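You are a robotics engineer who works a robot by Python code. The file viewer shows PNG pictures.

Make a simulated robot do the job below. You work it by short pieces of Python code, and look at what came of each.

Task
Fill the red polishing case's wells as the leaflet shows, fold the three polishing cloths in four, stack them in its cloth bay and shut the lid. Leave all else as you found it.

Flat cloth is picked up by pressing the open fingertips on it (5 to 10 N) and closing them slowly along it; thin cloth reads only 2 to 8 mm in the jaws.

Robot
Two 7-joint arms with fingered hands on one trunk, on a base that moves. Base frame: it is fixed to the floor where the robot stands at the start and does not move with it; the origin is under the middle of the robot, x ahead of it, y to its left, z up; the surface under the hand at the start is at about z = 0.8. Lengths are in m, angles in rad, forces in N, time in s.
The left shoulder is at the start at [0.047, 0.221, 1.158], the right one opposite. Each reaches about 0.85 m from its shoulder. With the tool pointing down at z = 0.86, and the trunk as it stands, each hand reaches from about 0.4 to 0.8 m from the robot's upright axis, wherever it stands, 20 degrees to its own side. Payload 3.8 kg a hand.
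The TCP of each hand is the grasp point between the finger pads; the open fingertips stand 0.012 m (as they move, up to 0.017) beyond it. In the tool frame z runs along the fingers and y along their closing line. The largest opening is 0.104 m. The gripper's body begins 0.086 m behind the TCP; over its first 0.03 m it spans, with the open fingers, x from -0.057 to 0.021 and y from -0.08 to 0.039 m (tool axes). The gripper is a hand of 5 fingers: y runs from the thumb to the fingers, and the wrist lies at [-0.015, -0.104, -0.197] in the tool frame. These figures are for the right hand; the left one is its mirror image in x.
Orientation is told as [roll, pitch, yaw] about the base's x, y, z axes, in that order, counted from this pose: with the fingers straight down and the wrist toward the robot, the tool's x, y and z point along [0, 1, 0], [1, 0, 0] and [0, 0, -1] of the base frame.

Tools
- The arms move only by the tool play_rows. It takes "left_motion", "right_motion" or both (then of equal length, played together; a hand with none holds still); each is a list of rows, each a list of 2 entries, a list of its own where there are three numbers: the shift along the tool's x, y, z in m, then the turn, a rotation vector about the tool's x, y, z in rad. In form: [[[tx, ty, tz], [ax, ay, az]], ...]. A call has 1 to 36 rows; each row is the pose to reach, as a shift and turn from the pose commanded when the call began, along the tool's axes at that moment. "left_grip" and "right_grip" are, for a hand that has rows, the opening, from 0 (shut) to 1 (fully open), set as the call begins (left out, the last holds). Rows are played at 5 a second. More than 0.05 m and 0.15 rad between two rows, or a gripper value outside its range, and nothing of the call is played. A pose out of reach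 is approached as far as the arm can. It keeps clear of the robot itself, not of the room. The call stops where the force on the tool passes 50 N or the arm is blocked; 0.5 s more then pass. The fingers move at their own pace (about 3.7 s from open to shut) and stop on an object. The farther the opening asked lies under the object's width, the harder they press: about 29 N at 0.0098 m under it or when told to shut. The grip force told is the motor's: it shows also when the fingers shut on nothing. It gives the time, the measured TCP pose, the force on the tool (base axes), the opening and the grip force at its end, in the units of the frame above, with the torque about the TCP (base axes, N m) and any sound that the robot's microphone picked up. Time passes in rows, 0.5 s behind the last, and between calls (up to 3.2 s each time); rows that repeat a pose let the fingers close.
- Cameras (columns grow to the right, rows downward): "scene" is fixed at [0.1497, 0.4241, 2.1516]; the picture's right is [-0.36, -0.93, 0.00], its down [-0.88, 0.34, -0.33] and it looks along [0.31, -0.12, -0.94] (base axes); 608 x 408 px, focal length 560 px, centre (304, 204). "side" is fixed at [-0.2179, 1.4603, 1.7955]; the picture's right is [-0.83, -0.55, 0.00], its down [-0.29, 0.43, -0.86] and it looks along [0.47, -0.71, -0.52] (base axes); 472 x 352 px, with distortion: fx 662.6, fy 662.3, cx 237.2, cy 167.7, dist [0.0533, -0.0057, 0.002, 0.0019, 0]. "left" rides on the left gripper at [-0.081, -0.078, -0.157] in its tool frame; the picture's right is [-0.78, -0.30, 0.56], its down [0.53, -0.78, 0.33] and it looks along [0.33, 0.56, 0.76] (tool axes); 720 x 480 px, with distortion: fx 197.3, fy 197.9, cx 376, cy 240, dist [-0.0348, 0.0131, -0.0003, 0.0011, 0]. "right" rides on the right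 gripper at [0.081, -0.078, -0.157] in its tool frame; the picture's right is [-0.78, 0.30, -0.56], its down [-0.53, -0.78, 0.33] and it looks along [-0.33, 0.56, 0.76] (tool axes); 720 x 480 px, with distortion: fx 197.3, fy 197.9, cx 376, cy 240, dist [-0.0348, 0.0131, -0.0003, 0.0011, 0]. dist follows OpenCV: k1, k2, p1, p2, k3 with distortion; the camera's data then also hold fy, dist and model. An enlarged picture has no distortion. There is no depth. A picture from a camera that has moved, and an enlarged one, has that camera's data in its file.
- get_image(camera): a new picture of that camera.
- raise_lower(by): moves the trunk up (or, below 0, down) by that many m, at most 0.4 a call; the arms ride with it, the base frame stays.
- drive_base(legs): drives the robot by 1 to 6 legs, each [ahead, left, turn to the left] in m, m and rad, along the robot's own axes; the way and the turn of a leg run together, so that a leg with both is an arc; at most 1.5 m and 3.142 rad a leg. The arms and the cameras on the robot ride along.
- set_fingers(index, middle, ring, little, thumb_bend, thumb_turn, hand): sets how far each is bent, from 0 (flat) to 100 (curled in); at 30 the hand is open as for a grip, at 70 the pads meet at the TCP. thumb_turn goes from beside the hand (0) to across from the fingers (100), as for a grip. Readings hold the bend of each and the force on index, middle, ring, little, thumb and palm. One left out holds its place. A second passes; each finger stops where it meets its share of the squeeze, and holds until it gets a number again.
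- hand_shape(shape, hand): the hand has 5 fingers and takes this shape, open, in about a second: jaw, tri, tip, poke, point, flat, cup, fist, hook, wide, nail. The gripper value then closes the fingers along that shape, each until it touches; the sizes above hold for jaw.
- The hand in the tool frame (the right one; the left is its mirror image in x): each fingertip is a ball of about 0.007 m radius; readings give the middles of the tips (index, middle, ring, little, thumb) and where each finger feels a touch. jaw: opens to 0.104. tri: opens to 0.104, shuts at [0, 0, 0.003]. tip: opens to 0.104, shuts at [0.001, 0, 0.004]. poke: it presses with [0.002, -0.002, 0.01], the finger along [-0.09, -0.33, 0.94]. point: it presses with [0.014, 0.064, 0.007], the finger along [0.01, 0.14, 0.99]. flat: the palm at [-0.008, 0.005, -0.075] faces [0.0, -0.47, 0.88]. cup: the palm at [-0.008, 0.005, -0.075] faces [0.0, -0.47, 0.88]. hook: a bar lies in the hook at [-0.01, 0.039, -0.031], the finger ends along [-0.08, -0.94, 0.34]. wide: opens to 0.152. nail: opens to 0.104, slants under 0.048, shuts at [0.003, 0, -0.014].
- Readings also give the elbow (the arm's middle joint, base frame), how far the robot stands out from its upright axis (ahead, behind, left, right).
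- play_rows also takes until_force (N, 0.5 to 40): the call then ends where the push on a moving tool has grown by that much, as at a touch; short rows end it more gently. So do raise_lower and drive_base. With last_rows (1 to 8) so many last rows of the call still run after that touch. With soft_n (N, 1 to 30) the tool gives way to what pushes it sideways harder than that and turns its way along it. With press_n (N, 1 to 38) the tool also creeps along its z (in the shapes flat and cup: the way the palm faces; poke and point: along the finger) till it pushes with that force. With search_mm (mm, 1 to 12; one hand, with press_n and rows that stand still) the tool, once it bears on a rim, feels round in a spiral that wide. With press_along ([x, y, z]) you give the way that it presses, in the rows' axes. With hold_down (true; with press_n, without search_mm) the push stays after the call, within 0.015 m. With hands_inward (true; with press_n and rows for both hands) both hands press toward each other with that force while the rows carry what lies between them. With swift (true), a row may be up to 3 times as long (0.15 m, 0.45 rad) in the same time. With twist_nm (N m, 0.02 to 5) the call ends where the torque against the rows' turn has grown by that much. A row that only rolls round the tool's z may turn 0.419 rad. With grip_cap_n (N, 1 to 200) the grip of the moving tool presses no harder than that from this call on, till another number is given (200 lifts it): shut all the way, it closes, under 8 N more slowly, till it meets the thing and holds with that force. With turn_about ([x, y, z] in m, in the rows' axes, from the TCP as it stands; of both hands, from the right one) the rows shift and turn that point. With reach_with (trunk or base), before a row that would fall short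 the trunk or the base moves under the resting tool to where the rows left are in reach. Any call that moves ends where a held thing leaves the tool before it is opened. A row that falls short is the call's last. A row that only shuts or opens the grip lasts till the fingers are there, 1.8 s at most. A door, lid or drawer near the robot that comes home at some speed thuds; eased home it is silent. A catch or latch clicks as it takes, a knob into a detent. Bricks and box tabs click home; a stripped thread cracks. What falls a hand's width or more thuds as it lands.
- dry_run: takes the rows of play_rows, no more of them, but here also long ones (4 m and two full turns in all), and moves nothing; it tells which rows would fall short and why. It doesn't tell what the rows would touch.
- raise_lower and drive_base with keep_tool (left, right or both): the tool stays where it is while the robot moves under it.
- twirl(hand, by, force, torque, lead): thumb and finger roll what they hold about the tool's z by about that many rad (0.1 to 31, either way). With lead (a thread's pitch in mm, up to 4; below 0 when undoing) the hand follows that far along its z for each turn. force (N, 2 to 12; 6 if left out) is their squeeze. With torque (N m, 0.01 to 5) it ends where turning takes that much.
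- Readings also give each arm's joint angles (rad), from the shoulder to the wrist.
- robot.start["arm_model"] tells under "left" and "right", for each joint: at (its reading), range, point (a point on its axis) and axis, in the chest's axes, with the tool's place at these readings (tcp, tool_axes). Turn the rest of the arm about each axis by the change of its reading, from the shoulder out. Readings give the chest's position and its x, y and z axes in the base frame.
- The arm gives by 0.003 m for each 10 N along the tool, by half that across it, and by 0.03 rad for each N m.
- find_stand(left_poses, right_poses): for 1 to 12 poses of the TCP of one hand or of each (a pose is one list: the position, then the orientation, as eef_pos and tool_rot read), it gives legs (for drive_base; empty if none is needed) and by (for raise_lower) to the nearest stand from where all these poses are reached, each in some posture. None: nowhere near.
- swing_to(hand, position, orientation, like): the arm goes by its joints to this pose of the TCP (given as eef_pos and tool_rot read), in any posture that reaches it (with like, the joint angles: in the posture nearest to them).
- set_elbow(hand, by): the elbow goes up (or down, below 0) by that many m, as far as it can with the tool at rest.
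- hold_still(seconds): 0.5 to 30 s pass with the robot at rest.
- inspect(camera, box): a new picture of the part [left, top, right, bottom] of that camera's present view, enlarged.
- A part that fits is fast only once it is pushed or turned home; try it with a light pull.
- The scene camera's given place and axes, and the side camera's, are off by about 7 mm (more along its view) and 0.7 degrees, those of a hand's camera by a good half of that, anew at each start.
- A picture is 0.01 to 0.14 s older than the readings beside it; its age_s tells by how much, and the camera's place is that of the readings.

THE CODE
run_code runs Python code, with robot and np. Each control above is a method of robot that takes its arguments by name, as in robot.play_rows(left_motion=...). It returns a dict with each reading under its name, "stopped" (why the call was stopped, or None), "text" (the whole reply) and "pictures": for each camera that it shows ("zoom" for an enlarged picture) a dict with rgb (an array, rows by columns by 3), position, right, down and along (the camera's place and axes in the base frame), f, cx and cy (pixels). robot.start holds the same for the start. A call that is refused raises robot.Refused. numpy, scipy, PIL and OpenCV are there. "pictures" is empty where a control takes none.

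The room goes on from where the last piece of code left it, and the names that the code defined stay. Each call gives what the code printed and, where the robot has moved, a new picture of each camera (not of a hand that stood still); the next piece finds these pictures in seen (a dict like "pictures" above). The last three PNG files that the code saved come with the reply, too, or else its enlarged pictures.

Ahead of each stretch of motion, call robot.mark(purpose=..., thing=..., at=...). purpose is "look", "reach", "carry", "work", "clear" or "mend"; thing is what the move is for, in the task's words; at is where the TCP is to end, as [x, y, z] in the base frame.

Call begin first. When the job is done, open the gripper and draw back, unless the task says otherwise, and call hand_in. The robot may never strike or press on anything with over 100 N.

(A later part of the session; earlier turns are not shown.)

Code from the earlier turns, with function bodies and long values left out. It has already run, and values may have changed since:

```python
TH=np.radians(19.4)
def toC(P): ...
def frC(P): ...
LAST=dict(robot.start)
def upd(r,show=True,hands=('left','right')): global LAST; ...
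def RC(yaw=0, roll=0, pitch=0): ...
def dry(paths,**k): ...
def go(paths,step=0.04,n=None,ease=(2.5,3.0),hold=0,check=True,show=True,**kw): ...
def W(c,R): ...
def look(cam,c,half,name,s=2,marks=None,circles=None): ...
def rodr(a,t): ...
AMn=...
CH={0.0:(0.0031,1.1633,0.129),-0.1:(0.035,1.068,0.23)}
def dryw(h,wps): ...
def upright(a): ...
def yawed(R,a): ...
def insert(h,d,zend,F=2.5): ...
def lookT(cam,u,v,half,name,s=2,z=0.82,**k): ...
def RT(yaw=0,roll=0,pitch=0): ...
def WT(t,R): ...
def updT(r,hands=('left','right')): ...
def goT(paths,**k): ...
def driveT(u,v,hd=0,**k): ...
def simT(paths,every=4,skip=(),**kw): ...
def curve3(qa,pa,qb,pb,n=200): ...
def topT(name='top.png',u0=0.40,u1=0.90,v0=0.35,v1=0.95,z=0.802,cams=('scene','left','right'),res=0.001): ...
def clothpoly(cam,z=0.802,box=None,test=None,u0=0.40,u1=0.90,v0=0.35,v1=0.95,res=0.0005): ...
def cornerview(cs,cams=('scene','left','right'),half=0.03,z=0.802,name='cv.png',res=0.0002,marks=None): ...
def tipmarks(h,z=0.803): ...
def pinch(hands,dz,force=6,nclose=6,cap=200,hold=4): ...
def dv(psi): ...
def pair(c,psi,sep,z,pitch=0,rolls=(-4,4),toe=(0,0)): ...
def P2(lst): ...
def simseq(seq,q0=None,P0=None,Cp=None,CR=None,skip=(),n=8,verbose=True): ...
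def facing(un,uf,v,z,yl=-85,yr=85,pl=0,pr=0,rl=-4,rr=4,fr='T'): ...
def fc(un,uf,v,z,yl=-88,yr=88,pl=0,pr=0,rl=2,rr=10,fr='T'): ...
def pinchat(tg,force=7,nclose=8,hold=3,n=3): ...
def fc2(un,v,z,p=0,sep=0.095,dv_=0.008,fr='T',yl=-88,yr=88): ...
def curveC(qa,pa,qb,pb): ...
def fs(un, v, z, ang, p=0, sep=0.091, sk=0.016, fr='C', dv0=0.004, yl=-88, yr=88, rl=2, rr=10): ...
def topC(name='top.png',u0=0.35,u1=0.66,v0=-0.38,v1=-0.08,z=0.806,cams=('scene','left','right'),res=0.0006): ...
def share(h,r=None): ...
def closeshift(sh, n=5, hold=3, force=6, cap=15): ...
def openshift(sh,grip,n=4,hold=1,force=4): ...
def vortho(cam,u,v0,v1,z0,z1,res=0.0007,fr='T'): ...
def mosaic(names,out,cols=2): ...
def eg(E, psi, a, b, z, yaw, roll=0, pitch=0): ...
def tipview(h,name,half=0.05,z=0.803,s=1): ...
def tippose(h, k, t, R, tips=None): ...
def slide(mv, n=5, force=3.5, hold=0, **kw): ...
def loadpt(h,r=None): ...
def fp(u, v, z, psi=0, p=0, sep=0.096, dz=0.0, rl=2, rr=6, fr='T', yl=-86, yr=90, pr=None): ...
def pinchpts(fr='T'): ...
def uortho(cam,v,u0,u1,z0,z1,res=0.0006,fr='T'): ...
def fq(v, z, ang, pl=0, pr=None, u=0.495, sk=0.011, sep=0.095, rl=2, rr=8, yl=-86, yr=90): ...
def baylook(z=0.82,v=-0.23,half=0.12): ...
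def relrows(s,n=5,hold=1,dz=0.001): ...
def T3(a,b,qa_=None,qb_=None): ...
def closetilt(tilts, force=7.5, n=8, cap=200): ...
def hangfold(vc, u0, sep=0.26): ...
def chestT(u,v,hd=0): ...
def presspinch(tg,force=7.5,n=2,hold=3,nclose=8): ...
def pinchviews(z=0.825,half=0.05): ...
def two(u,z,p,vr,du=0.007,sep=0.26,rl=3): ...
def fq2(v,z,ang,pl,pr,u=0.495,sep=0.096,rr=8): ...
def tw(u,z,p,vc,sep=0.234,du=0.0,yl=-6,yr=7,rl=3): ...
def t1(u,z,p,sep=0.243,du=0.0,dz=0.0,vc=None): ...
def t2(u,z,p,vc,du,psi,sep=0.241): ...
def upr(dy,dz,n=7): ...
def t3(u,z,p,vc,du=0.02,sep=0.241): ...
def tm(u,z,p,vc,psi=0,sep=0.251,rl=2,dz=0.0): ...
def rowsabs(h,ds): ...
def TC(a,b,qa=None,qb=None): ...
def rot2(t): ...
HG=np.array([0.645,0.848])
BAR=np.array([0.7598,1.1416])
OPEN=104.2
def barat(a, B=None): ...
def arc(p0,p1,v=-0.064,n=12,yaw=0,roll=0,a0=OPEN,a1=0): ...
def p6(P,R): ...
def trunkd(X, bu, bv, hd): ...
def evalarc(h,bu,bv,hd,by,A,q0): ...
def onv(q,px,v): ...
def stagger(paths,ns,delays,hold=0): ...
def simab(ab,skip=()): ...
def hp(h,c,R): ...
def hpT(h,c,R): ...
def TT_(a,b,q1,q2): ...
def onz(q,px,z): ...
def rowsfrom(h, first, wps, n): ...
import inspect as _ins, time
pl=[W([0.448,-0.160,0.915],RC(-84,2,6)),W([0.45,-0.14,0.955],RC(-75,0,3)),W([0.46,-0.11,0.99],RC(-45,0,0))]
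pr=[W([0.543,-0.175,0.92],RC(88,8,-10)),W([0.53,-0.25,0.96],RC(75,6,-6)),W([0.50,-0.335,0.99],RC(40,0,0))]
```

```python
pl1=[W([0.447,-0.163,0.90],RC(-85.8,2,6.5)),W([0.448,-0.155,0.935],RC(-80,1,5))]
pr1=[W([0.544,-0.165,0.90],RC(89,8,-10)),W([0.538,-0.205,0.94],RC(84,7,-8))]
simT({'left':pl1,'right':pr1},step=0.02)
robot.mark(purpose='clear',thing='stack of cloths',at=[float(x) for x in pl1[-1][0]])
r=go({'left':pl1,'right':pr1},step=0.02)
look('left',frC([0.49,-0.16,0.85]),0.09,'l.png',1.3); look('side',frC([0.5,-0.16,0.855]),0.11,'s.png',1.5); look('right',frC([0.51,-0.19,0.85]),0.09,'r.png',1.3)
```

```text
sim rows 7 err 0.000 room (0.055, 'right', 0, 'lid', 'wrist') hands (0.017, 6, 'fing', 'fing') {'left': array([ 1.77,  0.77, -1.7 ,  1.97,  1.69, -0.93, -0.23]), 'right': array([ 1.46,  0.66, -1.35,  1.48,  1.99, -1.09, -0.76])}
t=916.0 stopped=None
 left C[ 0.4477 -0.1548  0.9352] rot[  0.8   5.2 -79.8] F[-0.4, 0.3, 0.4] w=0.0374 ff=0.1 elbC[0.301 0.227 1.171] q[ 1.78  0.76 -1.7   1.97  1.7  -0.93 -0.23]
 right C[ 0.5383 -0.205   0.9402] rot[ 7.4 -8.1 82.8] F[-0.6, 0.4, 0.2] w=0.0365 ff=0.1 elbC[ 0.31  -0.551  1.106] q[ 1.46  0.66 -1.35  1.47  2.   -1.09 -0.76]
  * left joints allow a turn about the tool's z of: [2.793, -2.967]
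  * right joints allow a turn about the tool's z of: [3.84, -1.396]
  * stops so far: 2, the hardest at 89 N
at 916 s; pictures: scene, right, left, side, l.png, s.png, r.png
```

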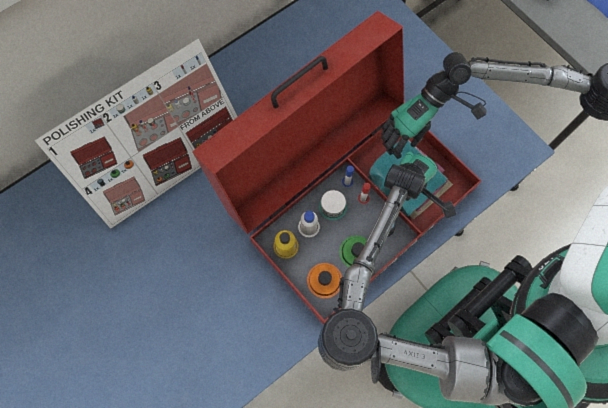

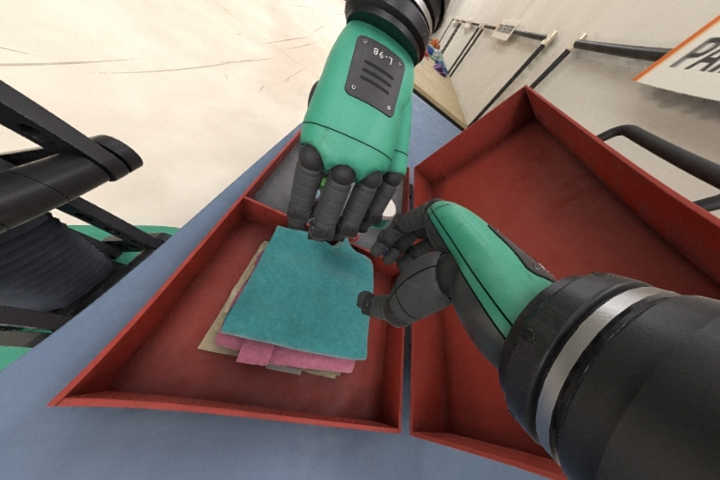

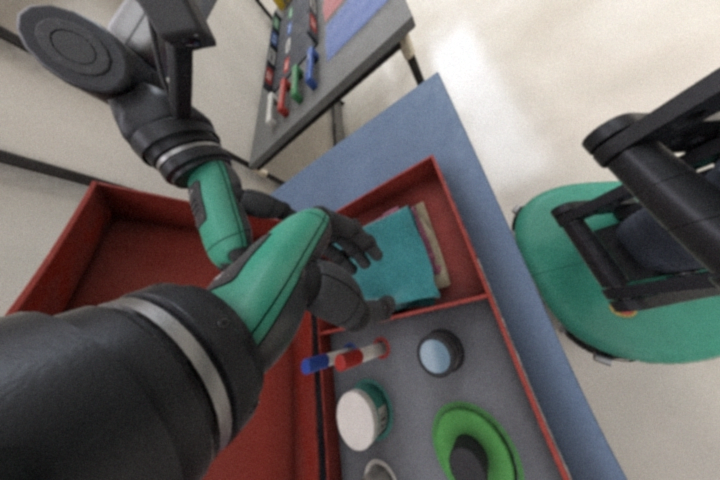

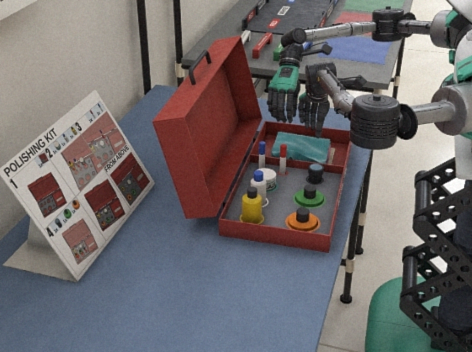

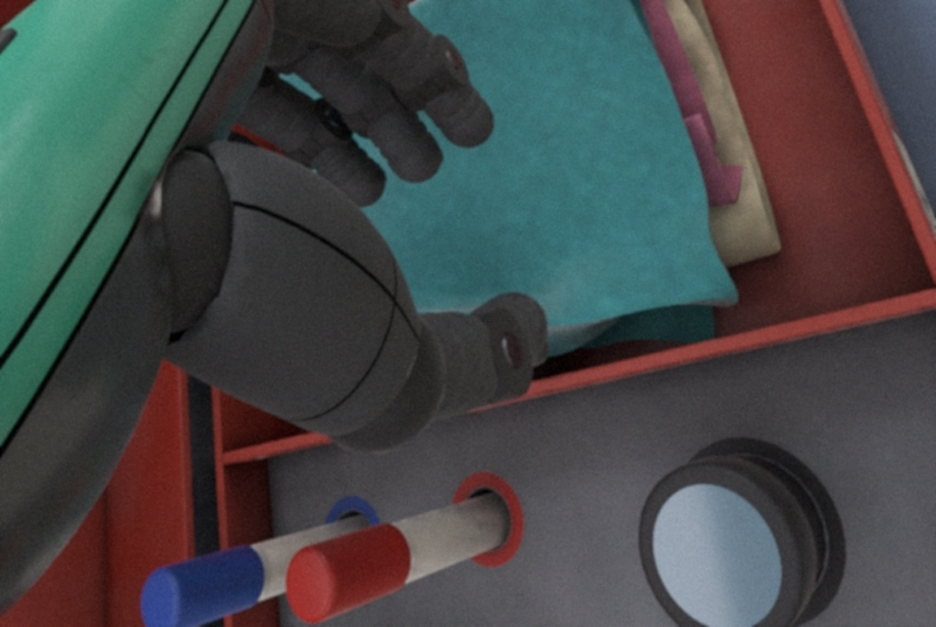

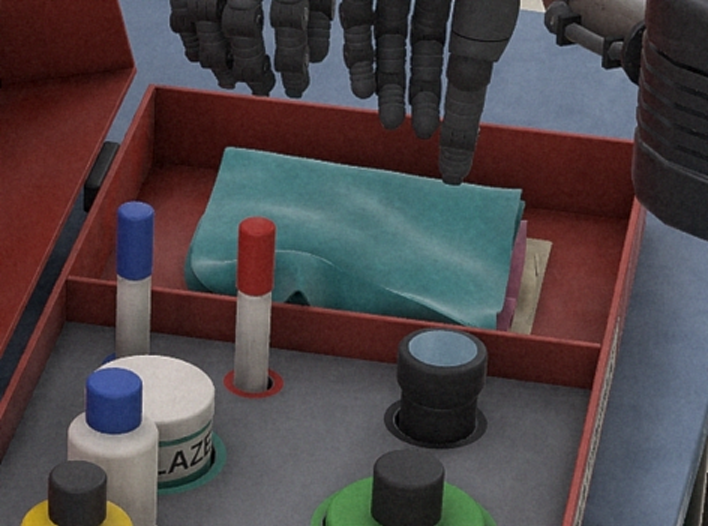

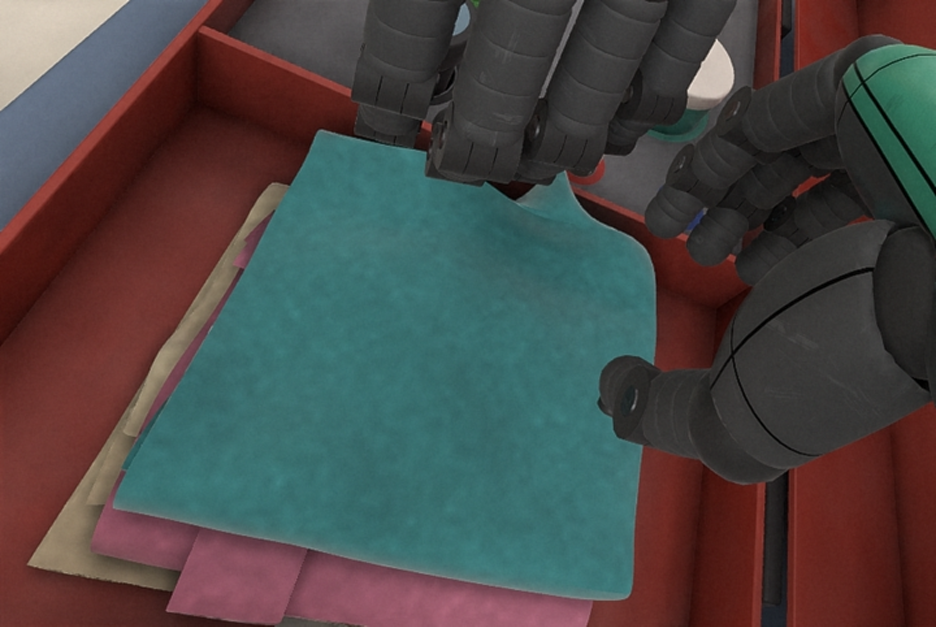

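```python
print(LAST['robot x, y, heading'], toC([*LAST['robot x, y, heading'][:2],0]), np.degrees(LAST['robot x, y, heading'][2]-TH))
print([k for k in LAST.keys()])
print({h:(np.round(AMn[h]['lo'],2),np.round(AMn[h]['hi'],2)) for h in AMn})
print(HG,BAR,OPEN)
for k in LAST:
    if 'stand' in k or 'chest' in k: print(k,LAST[k])
```

```text
[0.078, -0.1542, 0.332] [ 0.0224 -0.1714  0.    ] -0.37780120165666653
['stopped', 'text', 't', 'left_eef_pos', 'left_tool_rot', 'left_wrist_force', 'left_wrist_torque', 'left_gripper_width', 'left_finger_force', 'left_shape', 'left_bend', 'left_finger forces', 'left_fingertips', 'left_joint angles', 'left_elbow', 'right_eef_pos', 'right_tool_rot', 'right_wrist_force', 'right_wrist_torque', 'right_gripper_width', 'right_finger_force', 'right_shape', 'right_bend', 'right_finger forces', 'right_fingertips', 'right_joint angles', 'right_elbow', 'trunk travel left (down, up)', 'robot x, y, heading', 'stands out', 'chest position', 'chest axes', 'pictures', 'arm_model', "left joints allow a turn about the tool's z of", 'left_mean force', 'left_touch', 'right_mean force', 'stopped in row 9 (left hand)', "right joints allow a turn about the tool's z of", 'the left hand was carried 0.012 m aside', 'right_touch', 'stopped in row 9 (right hand)', 'stopped in row 11 (right hand)', 'stopped in row 10 (right hand)', 'stopped in row 10 (left hand)', 'stopped in row 5 (right hand)', 'stops so far', 'stopped in row 3 (right hand)', 'stopped in row 6 (left hand)']
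{'left': (array([-1.15, -0.4 , -2.57,  0.03, -2.86, -2.01, -3.  ]), array([2.97, 2.57, 2.57, 2.51, 2.86, 2.01, 3.  ])), 'right': (array([-1.15, -0.4 , -2.57,  0.03, -2.86, -2.01, -3.  ]), array([2.97, 2.57, 2.57, 2.51, 2.86, 2.01, 3.  ]))}
[0.645 0.848] [0.7598 1.1416] 104.2
stands out [0.59, 0.38, 0.47, 0.45]
chest position [0.0843, -0.1539, 1.1631]
chest axes [[0.9371, 0.3243, -0.129], [-0.3271, 0.945, 0.0], [0.1219, 0.0422, 0.9916]]
at 916 s; pictures: none, as the robot has not moved
```

```python
print(CH, LAST['trunk travel left (down, up)'])
import itertools
res=[]
bu,bv=0.0224,-0.1714
t0=time.time()
for h in ('left','right'):
    sg=1 if h=='left' else -1
    q0s=[np.array([1.6,0.5,-1.2,1.2,1.2,-0.5,0.0]),np.array([1.4,0.2,-0.5,1.0,0.5,-0.5,0.0])]
    for by in [b for b in CH if b>=0]:
        for v in ((-0.03,-0.064) if h=='left' else (-0.064,-0.10)):
            for p0,p1 in ((-20,-55),(-30,-55),(-20,-45),(-35,-65)):
                for roll in (0,15,-15,30,-30):
                    A=arc(p0,p1,v=v,n=8,roll=roll)
                    for q0 in q0s[:1]:
                        o=evalarc(h,bu,bv,0,by,A,q0)
                        if o: res.append((round(min(o[0],0.3),2),round(o[1],3),h,by,v,p0,p1,roll,np.round(o[2][0],2),np.round(o[2][-1],2)))
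print(time.time()-t0,len(res))
for x in sorted(res,key=lambda x:-(min(x[0],0.15)+min(x[1],0.06)*2))[:25]: print(x)
```

```text
{0.0: (0.0031, 1.1633, 0.129), -0.1: (0.047, 1.0556, 0.2675)} [-0.235, 0.221]
1.3461096286773682 19
(np.float64(0.02), np.float64(-0.078), 'right', 0.0, -0.064, -20, -45, 30, array([ 1.67, -0.03, -1.08,  0.84,  0.68, -0.95,  1.17]), array([ 0.84,  0.16, -1.89,  2.09, -0.86, -1.97,  2.05]))
(np.float64(0.02), np.float64(-0.078), 'right', 0.0, -0.1, -20, -45, 30, array([ 1.65,  0.09, -1.08,  0.96,  0.71, -0.97,  1.16]), array([ 0.88,  0.28, -1.93,  2.2 , -0.87, -1.98,  2.08]))
(np.float64(0.02), np.float64(-0.095), 'right', 0.0, -0.064, -35, -65, -15, array([ 1.75, -0.28, -1.26,  0.63,  0.25, -1.1 ,  0.87]), array([ 0.81,  0.05, -1.98,  1.86, -1.17, -1.99,  1.28]))
(np.float64(0.02), np.float64(-0.096), 'right', 0.0, -0.064, -35, -65, 0, array([ 1.67, -0.17, -1.16,  0.81,  0.22, -1.09,  1.06]), array([ 0.75,  0.06, -1.94,  1.84, -1.23, -1.99,  1.52]))
(np.float64(0.02), np.float64(-0.097), 'right', 0.0, -0.064, -35, -65, 30, array([ 1.48, -0.04, -0.97,  1.05,  0.14, -0.99,  1.41]), array([ 0.63,  0.08, -1.86,  1.79, -1.31, -1.99,  2.03]))
(np.float64(0.02), np.float64(-0.098), 'right', 0.0, -0.064, -35, -65, 15, array([ 1.59, -0.09, -1.07,  0.95,  0.19, -1.05,  1.24]), array([ 0.69,  0.07, -1.9 ,  1.82, -1.28, -1.99,  1.77]))
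(np.float64(0.02), np.float64(-0.099), 'right', 0.0, -0.064, -20, -55, 15, array([ 1.78, -0.18, -1.13,  0.61,  0.67, -1.03,  0.98]), array([ 0.74,  0.1 , -1.88,  1.95, -1.08, -1.98,  1.75]))
(np.float64(0.02), np.float64(-0.099), 'right', 0.0, -0.064, -30, -55, 15, array([ 1.65, -0.1 , -1.1 ,  0.87,  0.36, -1.05,  1.17]), array([ 0.74,  0.1 , -1.88,  1.95, -1.09, -1.98,  1.74]))
(np.float64(0.02), np.float64(-0.104), 'right', 0.0, -0.064, -20, -55, 30, array([ 1.67, -0.03, -1.08,  0.84,  0.68, -0.95,  1.17]), array([ 0.74,  0.12, -1.89,  1.95, -1.09, -1.99,  2.03]))
(np.float64(0.02), np.float64(-0.104), 'right', 0.0, -0.064, -30, -55, 30, array([ 1.55, -0.02, -1.01,  1.  ,  0.32, -0.98,  1.35]), array([ 0.74,  0.12, -1.89,  1.95, -1.09, -1.99,  2.03]))
(np.float64(0.02), np.float64(-0.105), 'right', 0.0, -0.1, -20, -55, 15, array([ 1.74, -0.03, -1.14,  0.8 ,  0.69, -1.07,  1.  ]), array([ 0.75,  0.22, -1.9 ,  2.06, -1.12, -1.98,  1.75]))
(np.float64(0.02), np.float64(-0.105), 'right', 0.0, -0.1, -30, -55, 15, array([ 1.62,  0.03, -1.1 ,  1.02,  0.39, -1.07,  1.16]), array([ 0.75,  0.22, -1.9 ,  2.06, -1.12, -1.98,  1.75]))
(np.float64(0.02), np.float64(-0.111), 'right', 0.0, -0.1, -20, -55, 30, array([ 1.65,  0.09, -1.08,  0.96,  0.71, -0.97,  1.16]), array([ 0.75,  0.24, -1.91,  2.06, -1.12, -1.99,  2.04]))
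(np.float64(0.02), np.float64(-0.111), 'right', 0.0, -0.1, -30, -55, 30, array([ 1.52,  0.09, -1.01,  1.12,  0.36, -0.99,  1.33]), array([ 0.75,  0.24, -1.91,  2.06, -1.12, -1.99,  2.04]))
(np.float64(0.02), np.float64(-0.121), 'right', 0.0, -0.1, -35, -65, 30, array([ 1.45,  0.07, -0.96,  1.17,  0.18, -1.  ,  1.38]), array([ 0.64,  0.2 , -1.87,  1.91, -1.34, -1.99,  2.03]))
(np.float64(0.02), np.float64(-0.125), 'right', 0.0, -0.1, -35, -65, 15, array([ 1.56,  0.03, -1.07,  1.09,  0.22, -1.07,  1.22]), array([ 0.7 ,  0.2 , -1.91,  1.93, -1.31, -1.99,  1.78]))
(np.float64(0.02), np.float64(-0.128), 'right', 0.0, -0.1, -35, -65, 0, array([ 1.64, -0.03, -1.16,  0.98,  0.25, -1.13,  1.04]), array([ 0.76,  0.19, -1.96,  1.95, -1.27, -1.99,  1.53]))
(np.float64(0.02), np.float64(-0.128), 'right', 0.0, -0.1, -35, -65, -15, array([ 1.71, -0.11, -1.26,  0.86,  0.26, -1.16,  0.87]), array([ 0.82,  0.17, -2.  ,  1.97, -1.21, -1.99,  1.28]))
(np.float64(0.02), np.float64(-0.128), 'right', 0.0, -0.1, -35, -65, -30, array([ 1.76, -0.21, -1.36,  0.72,  0.27, -1.17,  0.7 ]), array([ 0.86,  0.16, -2.02,  1.99, -1.16, -1.97,  1.04]))
at 916 s; pictures: none, as the robot has not moved
```

```python
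for h in ('left','right'):
    for v in ((-0.045,-0.064) if h=='left' else (-0.064,-0.085)):
        for p0,p1,roll in ((-20,-55,0),(-25,-40,0),(-25,-30,0),(-30,-45,0),(-25,-40,15),(-25,-40,-15)):
            A=arc(p0,p1,v=v,n=10,roll=roll)
            r=robot.find_stand(**{h+'_poses':[p6(*a) for a in A]})
            print(h,v,p0,p1,roll,{k:r[k] for k in r if k in('legs','by')}, r['text'][:0])
print(r['text'])
```

```text
left -0.045 -20 -55 0 {'legs': [[0.0, -0.075, 0.0]], 'by': 0.2} 
left -0.045 -25 -40 0 {'legs': [], 'by': 0.2} 
left -0.045 -25 -30 0 {'legs': [], 'by': 0.2} 
left -0.045 -30 -45 0 {'legs': [], 'by': 0.2} 
left -0.045 -25 -40 15 {'legs': [[0.0, 0.0, -0.262]], 'by': 0.2} 
left -0.045 -25 -40 -15 {'legs': [], 'by': 0.2} 
left -0.064 -20 -55 0 {'legs': [[0.0, -0.075, 0.0]], 'by': 0.2} 
left -0.064 -25 -40 0 {'legs': [], 'by': 0.2} 
left -0.064 -25 -30 0 {'legs': [], 'by': 0.2} 
left -0.064 -30 -45 0 {'legs': [[0.0, 0.0, -0.262]], 'by': 0.2} 
left -0.064 -25 -40 15 {'legs': [], 'by': 0.2} 
left -0.064 -25 -40 -15 {'legs': [], 'by': 0.2} 
right -0.064 -20 -55 0 {'legs': [[0.0, 0.0, 0.524]], 'by': 0.1} 
right -0.064 -25 -40 0 {'legs': [[0.0, 0.0, 0.524]], 'by': 0.1} 
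right -0.064 -25 -30 0 {'legs': [[0.0, 0.0, 0.524]], 'by': 0.1} 
right -0.064 -30 -45 0 {'legs': [[0.0, 0.0, 0.524]], 'by': 0.1} 
right -0.064 -25 -40 15 {'legs': [[0.0, 0.0, 0.524]], 'by': 0.1} 
right -0.064 -25 -40 -15 {'legs': [[0.0, 0.075, 0.0], [0.0, 0.0, 0.524]], 'by': 0.1} 
right -0.085 -20 -55 0 {'legs': [[0.0, 0.0, 0.524]], 'by': 0.1} 
right -0.085 -25 -40 0 {'legs': [[0.0, 0.0, 0.524]], 'by': 0.1} 
right -0.085 -25 -30 0 {'legs': [[0.0, 0.0, 0.524]], 'by': 0.1} 
right -0.085 -30 -45 0 {'legs': [[0.0, 0.0, 0.524]], 'by': 0.1} 
right -0.085 -25 -40 15 {'legs': [[0.0, 0.0, 0.524]], 'by': 0.1} 
right -0.085 -25 -40 -15 {'legs': [[0.0, 0.0, 0.524]], 'by': 0.1} 
legs: [[0.0, 0.0, 0.524]]
by: 0.1
at 916 s; pictures: scene, side
```

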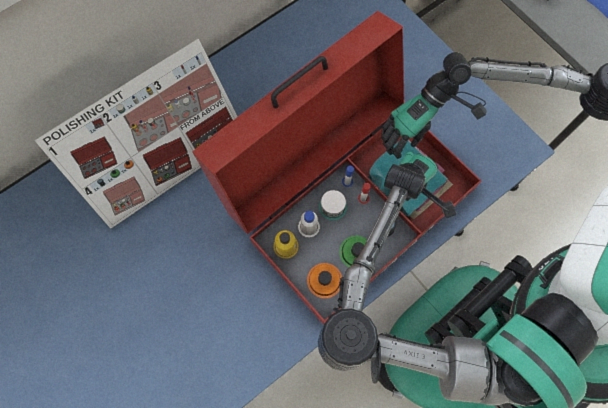

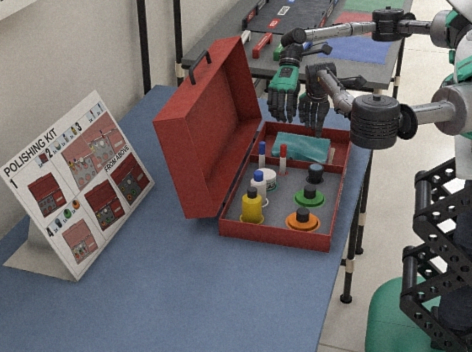

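```python
c=frC([0.535,-0.135,0.852])
look('side',c,0.06,'s.png',1.6); look('right',c,0.05,'r.png',1.2); look('scene',c,0.07,'c.png',1.6)
```

```text
at 916 s; pictures: s.png, r.png, c.png
```

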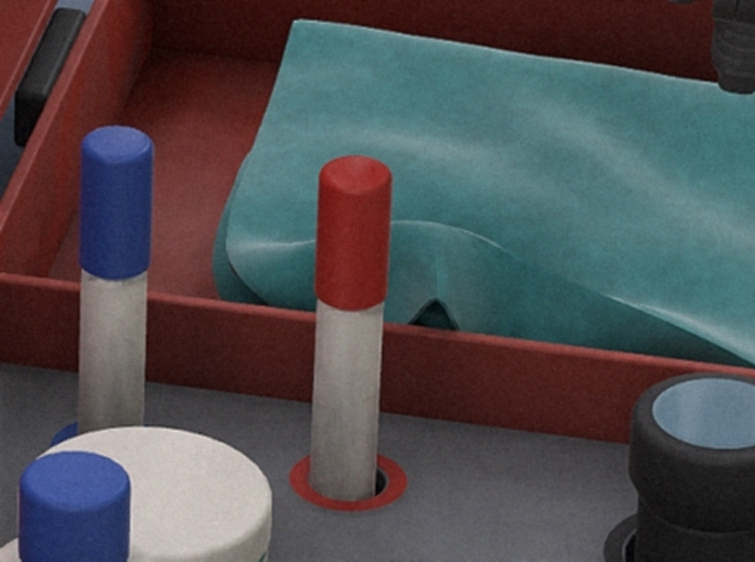

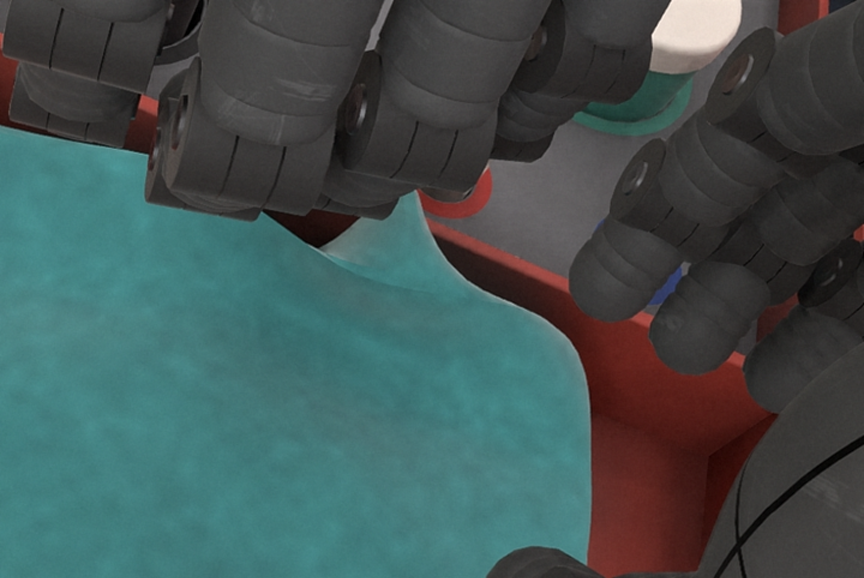

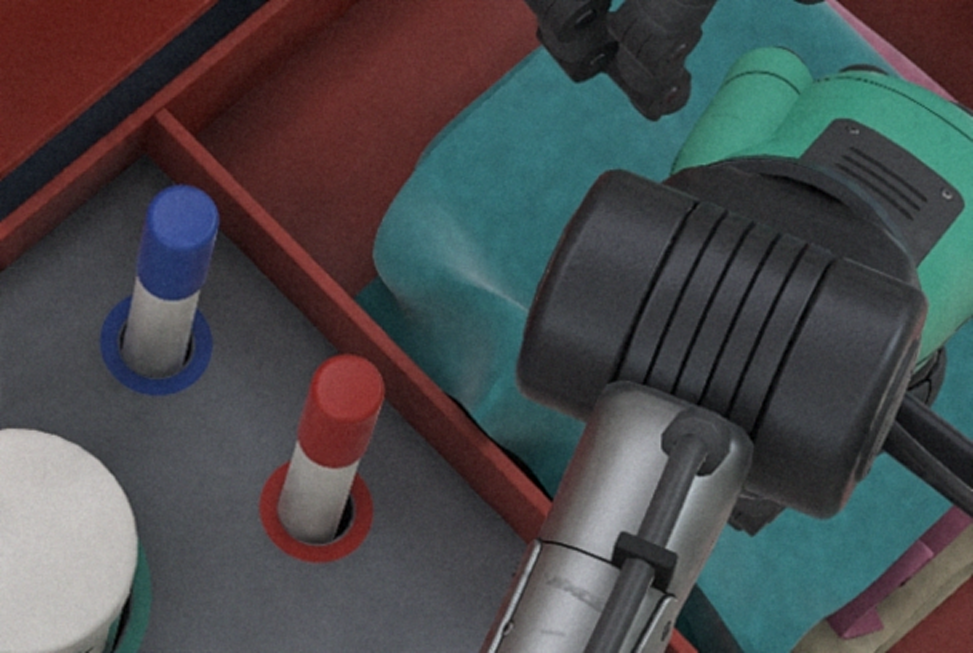

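```python
robot.mark(purpose='reach',thing='lid handle',at=[float(x) for x in frC([0.76,-0.055,1.142])])
r=upd(robot.raise_lower(by=0.2))
print(LAST['chest position'],LAST['chest axes'],LAST['robot x, y, heading'],LAST['trunk travel left (down, up)'])
```

```text
t=919.0 stopped=None
 left C[ 0.4486 -0.1552  1.1342] rot[  0.8   5.  -79.6] F[-0.3, 0.3, 0.3] w=0.0374 ff=0.2 elbC[0.266 0.201 1.275] q[ 1.14  0.65 -1.14  1.82  1.44 -1.26 -0.33]
 right C[ 0.5385 -0.2044  1.1384] rot[ 7.  -8.1 82.9] F[-0.5, 0.4, 0.4] w=0.0365 ff=0.0 elbC[ 0.277 -0.488  1.239] q[ 1.02  0.39 -0.79  1.26  1.56 -1.42 -0.81]
  * stops so far: 2, the hardest at 89 N
[0.0498, -0.1658, 1.3667] [[0.945, 0.3271, -0.002], [-0.3271, 0.945, 0.0], [0.0019, 0.0007, 1.0]] [0.078, -0.1542, 0.332] [-0.435, 0.021]
at 919 s; pictures: scene, right, left, side
```

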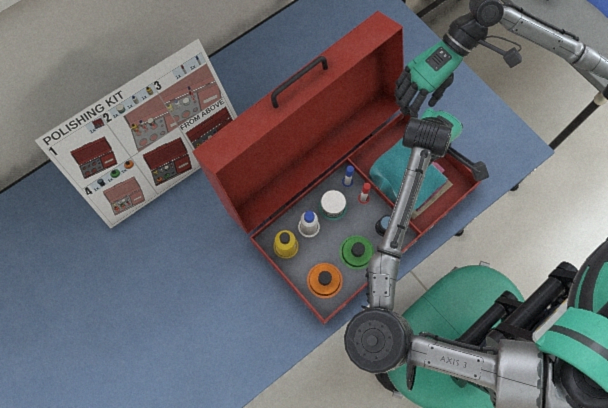

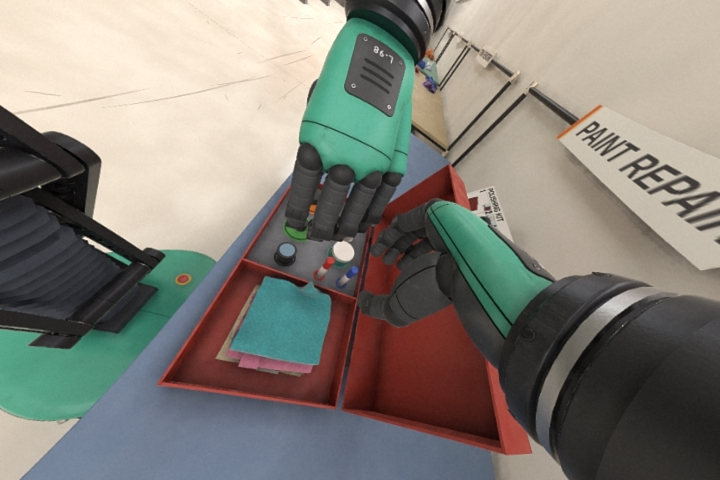

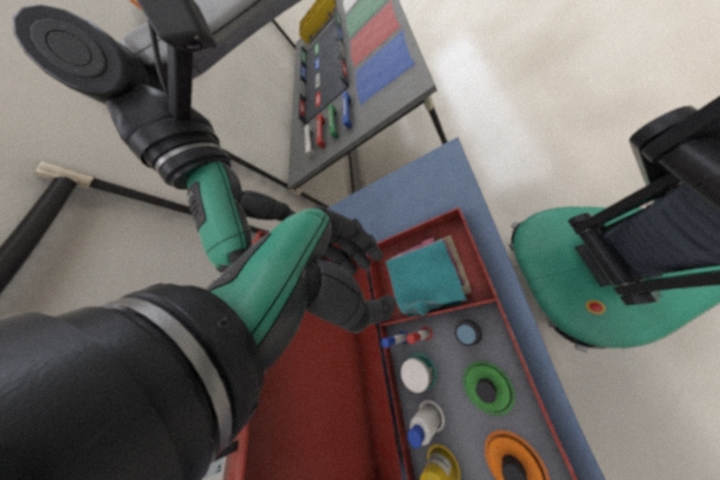

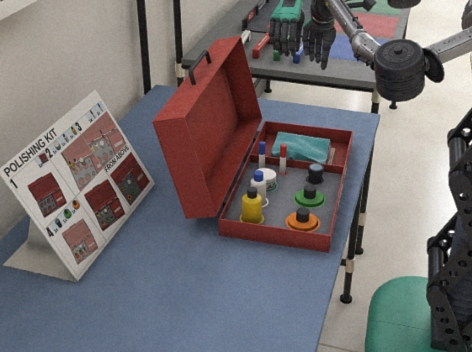

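```python
CH[0.2]=(float((np.array(LAST['chest position'][:2])-LAST['robot x, y, heading'][:2])@[np.cos(0.332),np.sin(0.332)]),1.3667,0.002); print(CH)
baylook(z=0.84,v=-0.21,half=0.12)
topC('top.png',u0=0.36,u1=0.65,v0=-0.34,v1=-0.08,z=0.85,res=0.00055)
look('scene',frC([0.50,-0.06,0.85]),0.24,'all.png',1.5)
```

```text
{0.0: (0.0031, 1.1633, 0.129), -0.1: (0.047, 1.0556, 0.2675), 0.2: (-0.030440904495435128, 1.3667, 0.002)}
at 919 s; pictures: m.png, top.png, all.png
```

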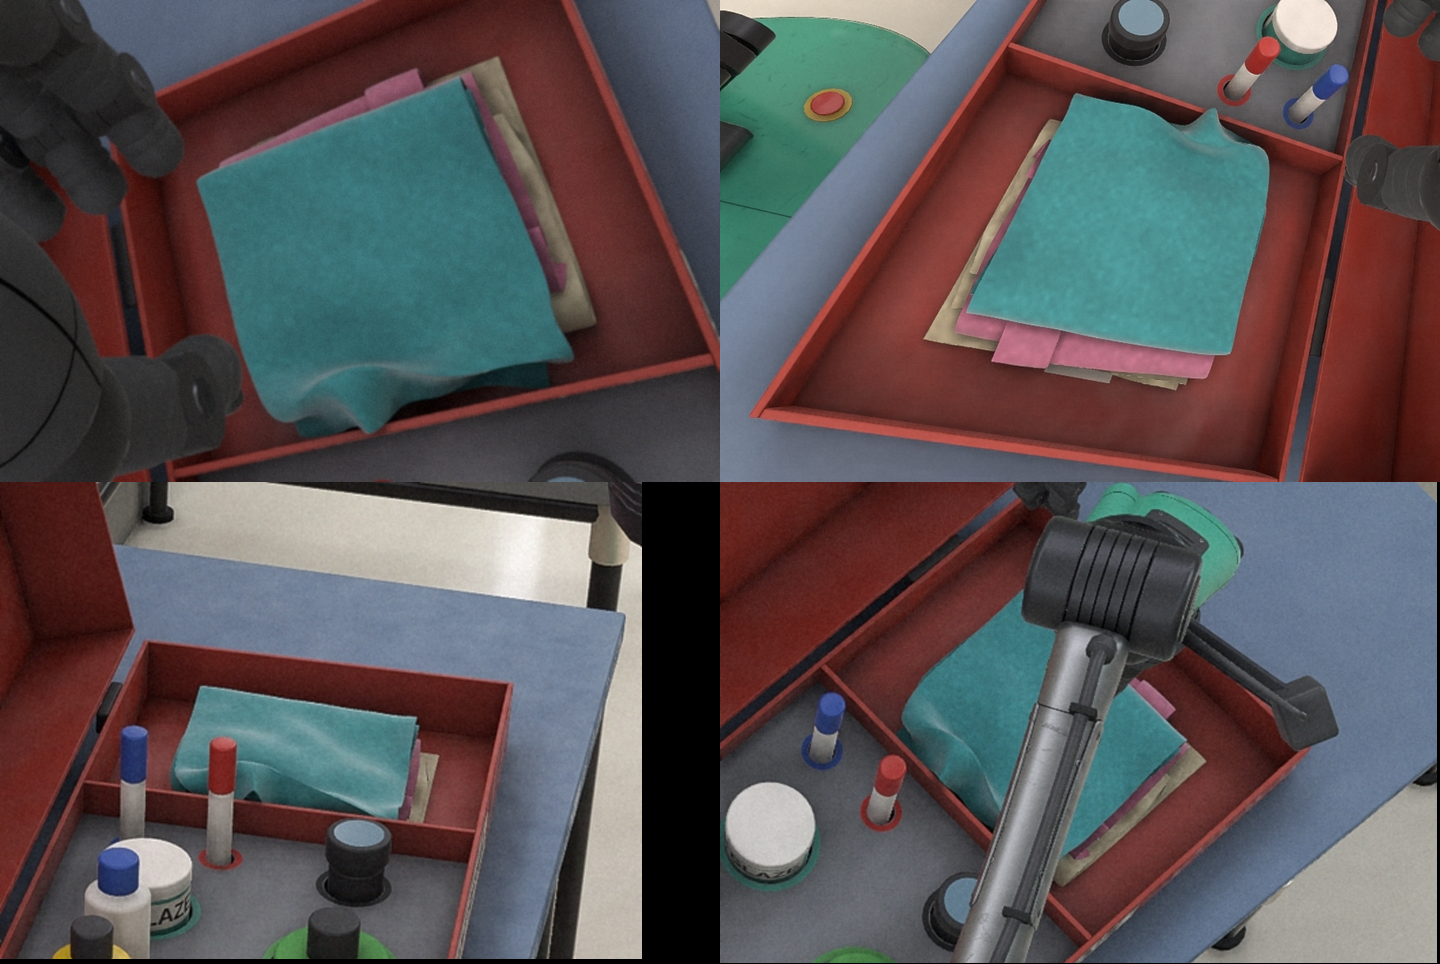

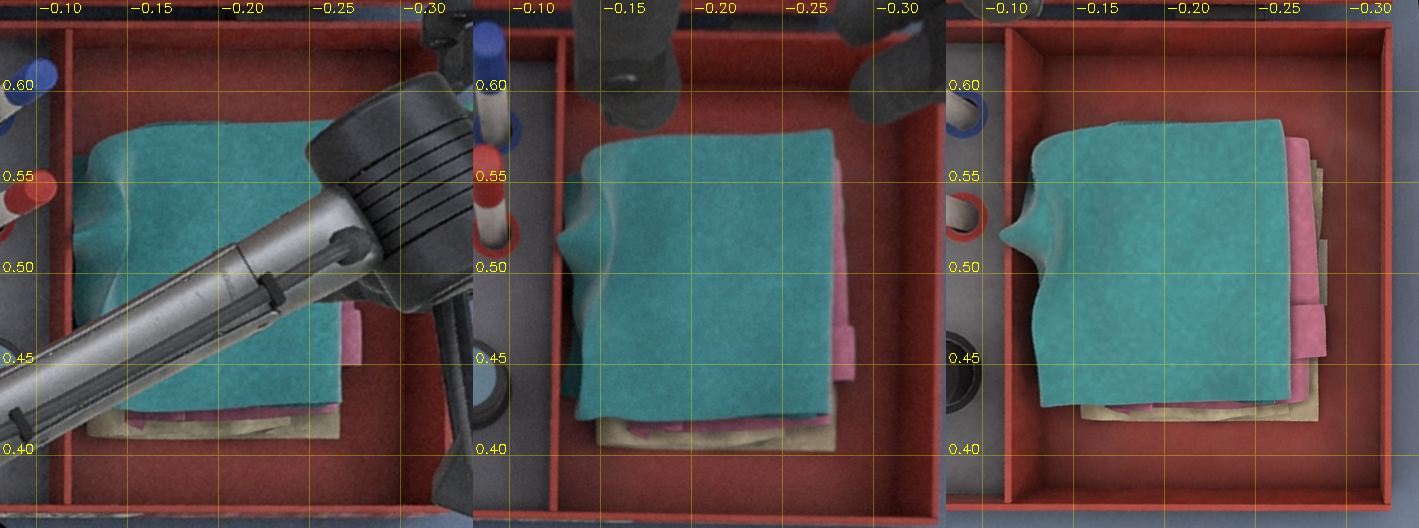

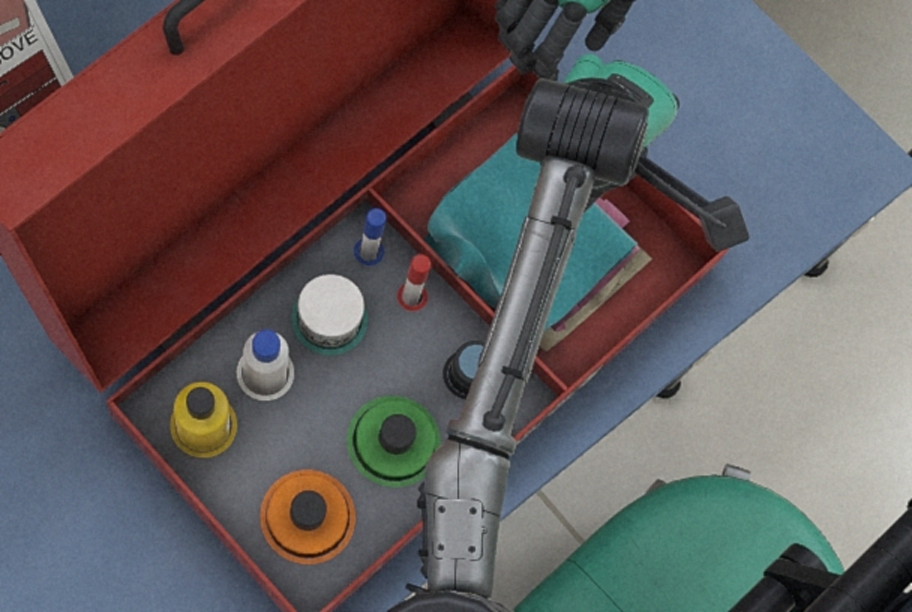

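```python
res=[]
q0=np.array([1.2,0.2,-0.8,0.9,0.5,-0.9,0.5])
for v in (-0.07,):
    for p0,p1 in ((-25,-40),(-20,-45),(-25,-45),(-25,-50),(-30,-45),(-25,-35)):
        for roll in (0,10,-10,20,-20):
            A=arc(p0,p1,v=v,n=10,roll=roll)
            o=evalarc('left',bu,bv,0,0.2,A,q0)
            print(v,p0,p1,roll,None if o is None else (round(o[0],2),round(o[1],3),np.round(o[2][0],2),np.round(o[2][-1],2)))
qs=look('side',frC([0.75,-0.064,1.12]),0.10,'s.png',1.5,marks=[frC([BAR[0],v,BAR[1]]) for v in (-0.12,-0.064,-0.005)])
qc=look('scene',frC([0.75,-0.064,1.12]),0.10,'c.png',1.5,marks=[frC([BAR[0],v,BAR[1]]) for v in (-0.12,-0.064,-0.005)])
```

```text
-0.07 -25 -40 0 (np.float64(0.15), np.float64(-0.086), array([ 1.06,  0.25, -0.88,  1.04,  0.19, -0.85,  0.77]), array([-0.01,  0.72, -1.29,  1.86, -1.28, -1.22,  1.93]))
-0.07 -25 -40 10 (np.float64(0.18), np.float64(-0.088), array([ 1.11,  0.21, -0.96,  1.01,  0.11, -0.91,  0.74]), array([ 0.14,  0.7 , -1.46,  1.85, -1.19, -1.36,  1.76]))
-0.07 -25 -40 -10 (np.float64(0.14), np.float64(-0.074), array([ 1.02,  0.27, -0.8 ,  1.07,  0.27, -0.77,  0.8 ]), array([-0.19,  0.7 , -1.08,  1.86, -1.4 , -1.05,  2.11]))
-0.07 -25 -40 20 (np.float64(0.21), np.float64(-0.086), array([ 1.14,  0.17, -1.03,  0.95,  0.04, -0.96,  0.69]), array([ 0.26,  0.66, -1.6 ,  1.82, -1.11, -1.49,  1.61]))
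-0.07 -25 -40 -20 (np.float64(0.15), np.float64(-0.061), array([ 0.97,  0.29, -0.73,  1.08,  0.37, -0.7 ,  0.81]), array([-0.41,  0.6 , -0.8 ,  1.84, -1.6 , -0.82,  2.33]))
-0.07 -20 -45 0 (np.float64(0.16), np.float64(-0.081), array([ 1.11,  0.21, -0.87,  0.97,  0.29, -0.9 ,  0.68]), array([-0.  ,  0.7 , -1.32,  1.79, -1.39, -1.27,  2.01]))
-0.07 -20 -45 10 (np.float64(0.18), np.float64(-0.081), array([ 1.16,  0.17, -0.95,  0.92,  0.21, -0.96,  0.66]), array([ 0.15,  0.68, -1.5 ,  1.78, -1.29, -1.4 ,  1.84]))
-0.07 -20 -45 -10 (np.float64(0.15), np.float64(-0.075), array([ 1.07,  0.25, -0.79,  0.99,  0.39, -0.83,  0.7 ]), array([-0.18,  0.67, -1.1 ,  1.78, -1.52, -1.11,  2.2 ]))
-0.07 -20 -45 20 (np.float64(0.22), np.float64(-0.081), array([ 1.2 ,  0.12, -1.03,  0.85,  0.13, -1.01,  0.63]), array([ 0.27,  0.65, -1.65,  1.76, -1.2 , -1.51,  1.67]))
-0.07 -20 -45 -20 (np.float64(0.16), np.float64(-0.063), array([ 1.02,  0.27, -0.72,  1.01,  0.5 , -0.75,  0.69]), array([-0.38,  0.57, -0.83,  1.77, -1.72, -0.91,  2.43]))
-0.07 -25 -45 0 (np.float64(0.17), np.float64(-0.082), array([ 1.06,  0.25, -0.88,  1.04,  0.19, -0.85,  0.77]), array([-0.02,  0.69, -1.3 ,  1.79, -1.4 , -1.25,  2.01]))
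-0.07 -25 -45 10 (np.float64(0.19), np.float64(-0.082), array([ 1.11,  0.21, -0.96,  1.01,  0.11, -0.91,  0.74]), array([ 0.13,  0.68, -1.47,  1.78, -1.3 , -1.38,  1.83]))
-0.07 -25 -45 -10 (np.float64(0.17), np.float64(-0.076), array([ 1.02,  0.27, -0.8 ,  1.07,  0.27, -0.77,  0.8 ]), array([-0.19,  0.66, -1.09,  1.78, -1.53, -1.1 ,  2.2 ]))
-0.07 -25 -45 20 (np.float64(0.22), np.float64(-0.082), array([ 1.14,  0.17, -1.03,  0.95,  0.04, -0.96,  0.69]), array([ 0.24,  0.65, -1.61,  1.76, -1.22, -1.49,  1.67]))
-0.07 -25 -45 -20 (np.float64(0.17), np.float64(-0.064), array([ 0.97,  0.29, -0.73,  1.08,  0.37, -0.7 ,  0.81]), array([-0.39,  0.57, -0.83,  1.77, -1.73, -0.9 ,  2.43]))
-0.07 -25 -50 0 (np.float64(0.19), np.float64(-0.087), array([ 1.06,  0.25, -0.88,  1.04,  0.19, -0.85,  0.77]), array([-0.02,  0.66, -1.31,  1.71, -1.51, -1.3 ,  2.08]))
-0.07 -25 -50 10 (np.float64(0.2), np.float64(-0.087), array([ 1.11,  0.21, -0.96,  1.01,  0.11, -0.91,  0.74]), array([ 0.11,  0.66, -1.48,  1.71, -1.41, -1.41,  1.9 ]))
-0.07 -25 -50 -10 (np.float64(0.18), np.float64(-0.079), array([ 1.02,  0.27, -0.8 ,  1.07,  0.27, -0.77,  0.8 ]), array([-0.19,  0.62, -1.1 ,  1.7 , -1.64, -1.16,  2.28]))
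-0.07 -25 -50 20 (np.float64(0.23), np.float64(-0.087), array([ 1.14,  0.17, -1.03,  0.95,  0.04, -0.96,  0.69]), array([ 0.23,  0.64, -1.62,  1.7 , -1.33, -1.5 ,  1.73]))
-0.07 -25 -50 -20 (np.float64(0.18), np.float64(-0.07), array([ 0.97,  0.29, -0.73,  1.08,  0.37, -0.7 ,  0.81]), array([-0.37,  0.53, -0.85,  1.69, -1.83, -0.99,  2.52]))
-0.07 -30 -45 0 (np.float64(0.18), np.float64(-0.082), array([ 1.01,  0.27, -0.88,  1.1 ,  0.07, -0.79,  0.87]), array([-0.04,  0.69, -1.27,  1.79, -1.41, -1.24,  2.  ]))
-0.07 -30 -45 10 (np.float64(0.2), np.float64(-0.082), array([ 1.05,  0.24, -0.95,  1.07,  0.  , -0.86,  0.81]), array([ 0.09,  0.68, -1.43,  1.78, -1.32, -1.36,  1.82]))
-0.07 -30 -45 -10 (np.float64(0.17), np.float64(-0.076), array([ 0.97,  0.29, -0.8 ,  1.12,  0.13, -0.72,  0.91]), array([-0.21,  0.66, -1.07,  1.78, -1.54, -1.09,  2.2 ]))
-0.07 -30 -45 20 (np.float64(0.23), np.float64(-0.082), array([ 1.09,  0.21, -1.03,  1.03, -0.06, -0.92,  0.76]), array([ 0.21,  0.65, -1.57,  1.76, -1.24, -1.46,  1.66]))
-0.07 -30 -45 -20 (np.float64(0.18), np.float64(-0.065), array([ 0.92,  0.3 , -0.73,  1.13,  0.21, -0.64,  0.94]), array([-0.4 ,  0.56, -0.81,  1.77, -1.74, -0.89,  2.43]))
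-0.07 -25 -35 0 (np.float64(0.14), np.float64(-0.084), array([ 1.06,  0.25, -0.88,  1.04,  0.19, -0.85,  0.77]), array([ 0.01,  0.74, -1.28,  1.92, -1.15, -1.19,  1.85]))
-0.07 -25 -35 10 (np.float64(0.17), np.float64(-0.084), array([ 1.11,  0.21, -0.96,  1.01,  0.11, -0.91,  0.74]), array([ 0.16,  0.71, -1.45,  1.9 , -1.07, -1.35,  1.69]))
-0.07 -25 -35 -10 (np.float64(0.13), np.float64(-0.071), array([ 1.02,  0.27, -0.8 ,  1.07,  0.27, -0.77,  0.8 ]), array([-0.18,  0.73, -1.06,  1.92, -1.26, -1.01,  2.02]))
-0.07 -25 -35 20 (np.float64(0.21), np.float64(-0.084), array([ 1.14,  0.17, -1.03,  0.95,  0.04, -0.96,  0.69]), array([ 0.28,  0.66, -1.59,  1.87, -1.  , -1.49,  1.55]))
-0.07 -25 -35 -20 (np.float64(0.13), np.float64(-0.055), array([ 0.97,  0.29, -0.73,  1.08,  0.37, -0.7 ,  0.81]), array([-0.41,  0.63, -0.77,  1.91, -1.44, -0.75,  2.21]))
at 919 s; pictures: s.png, c.png
```

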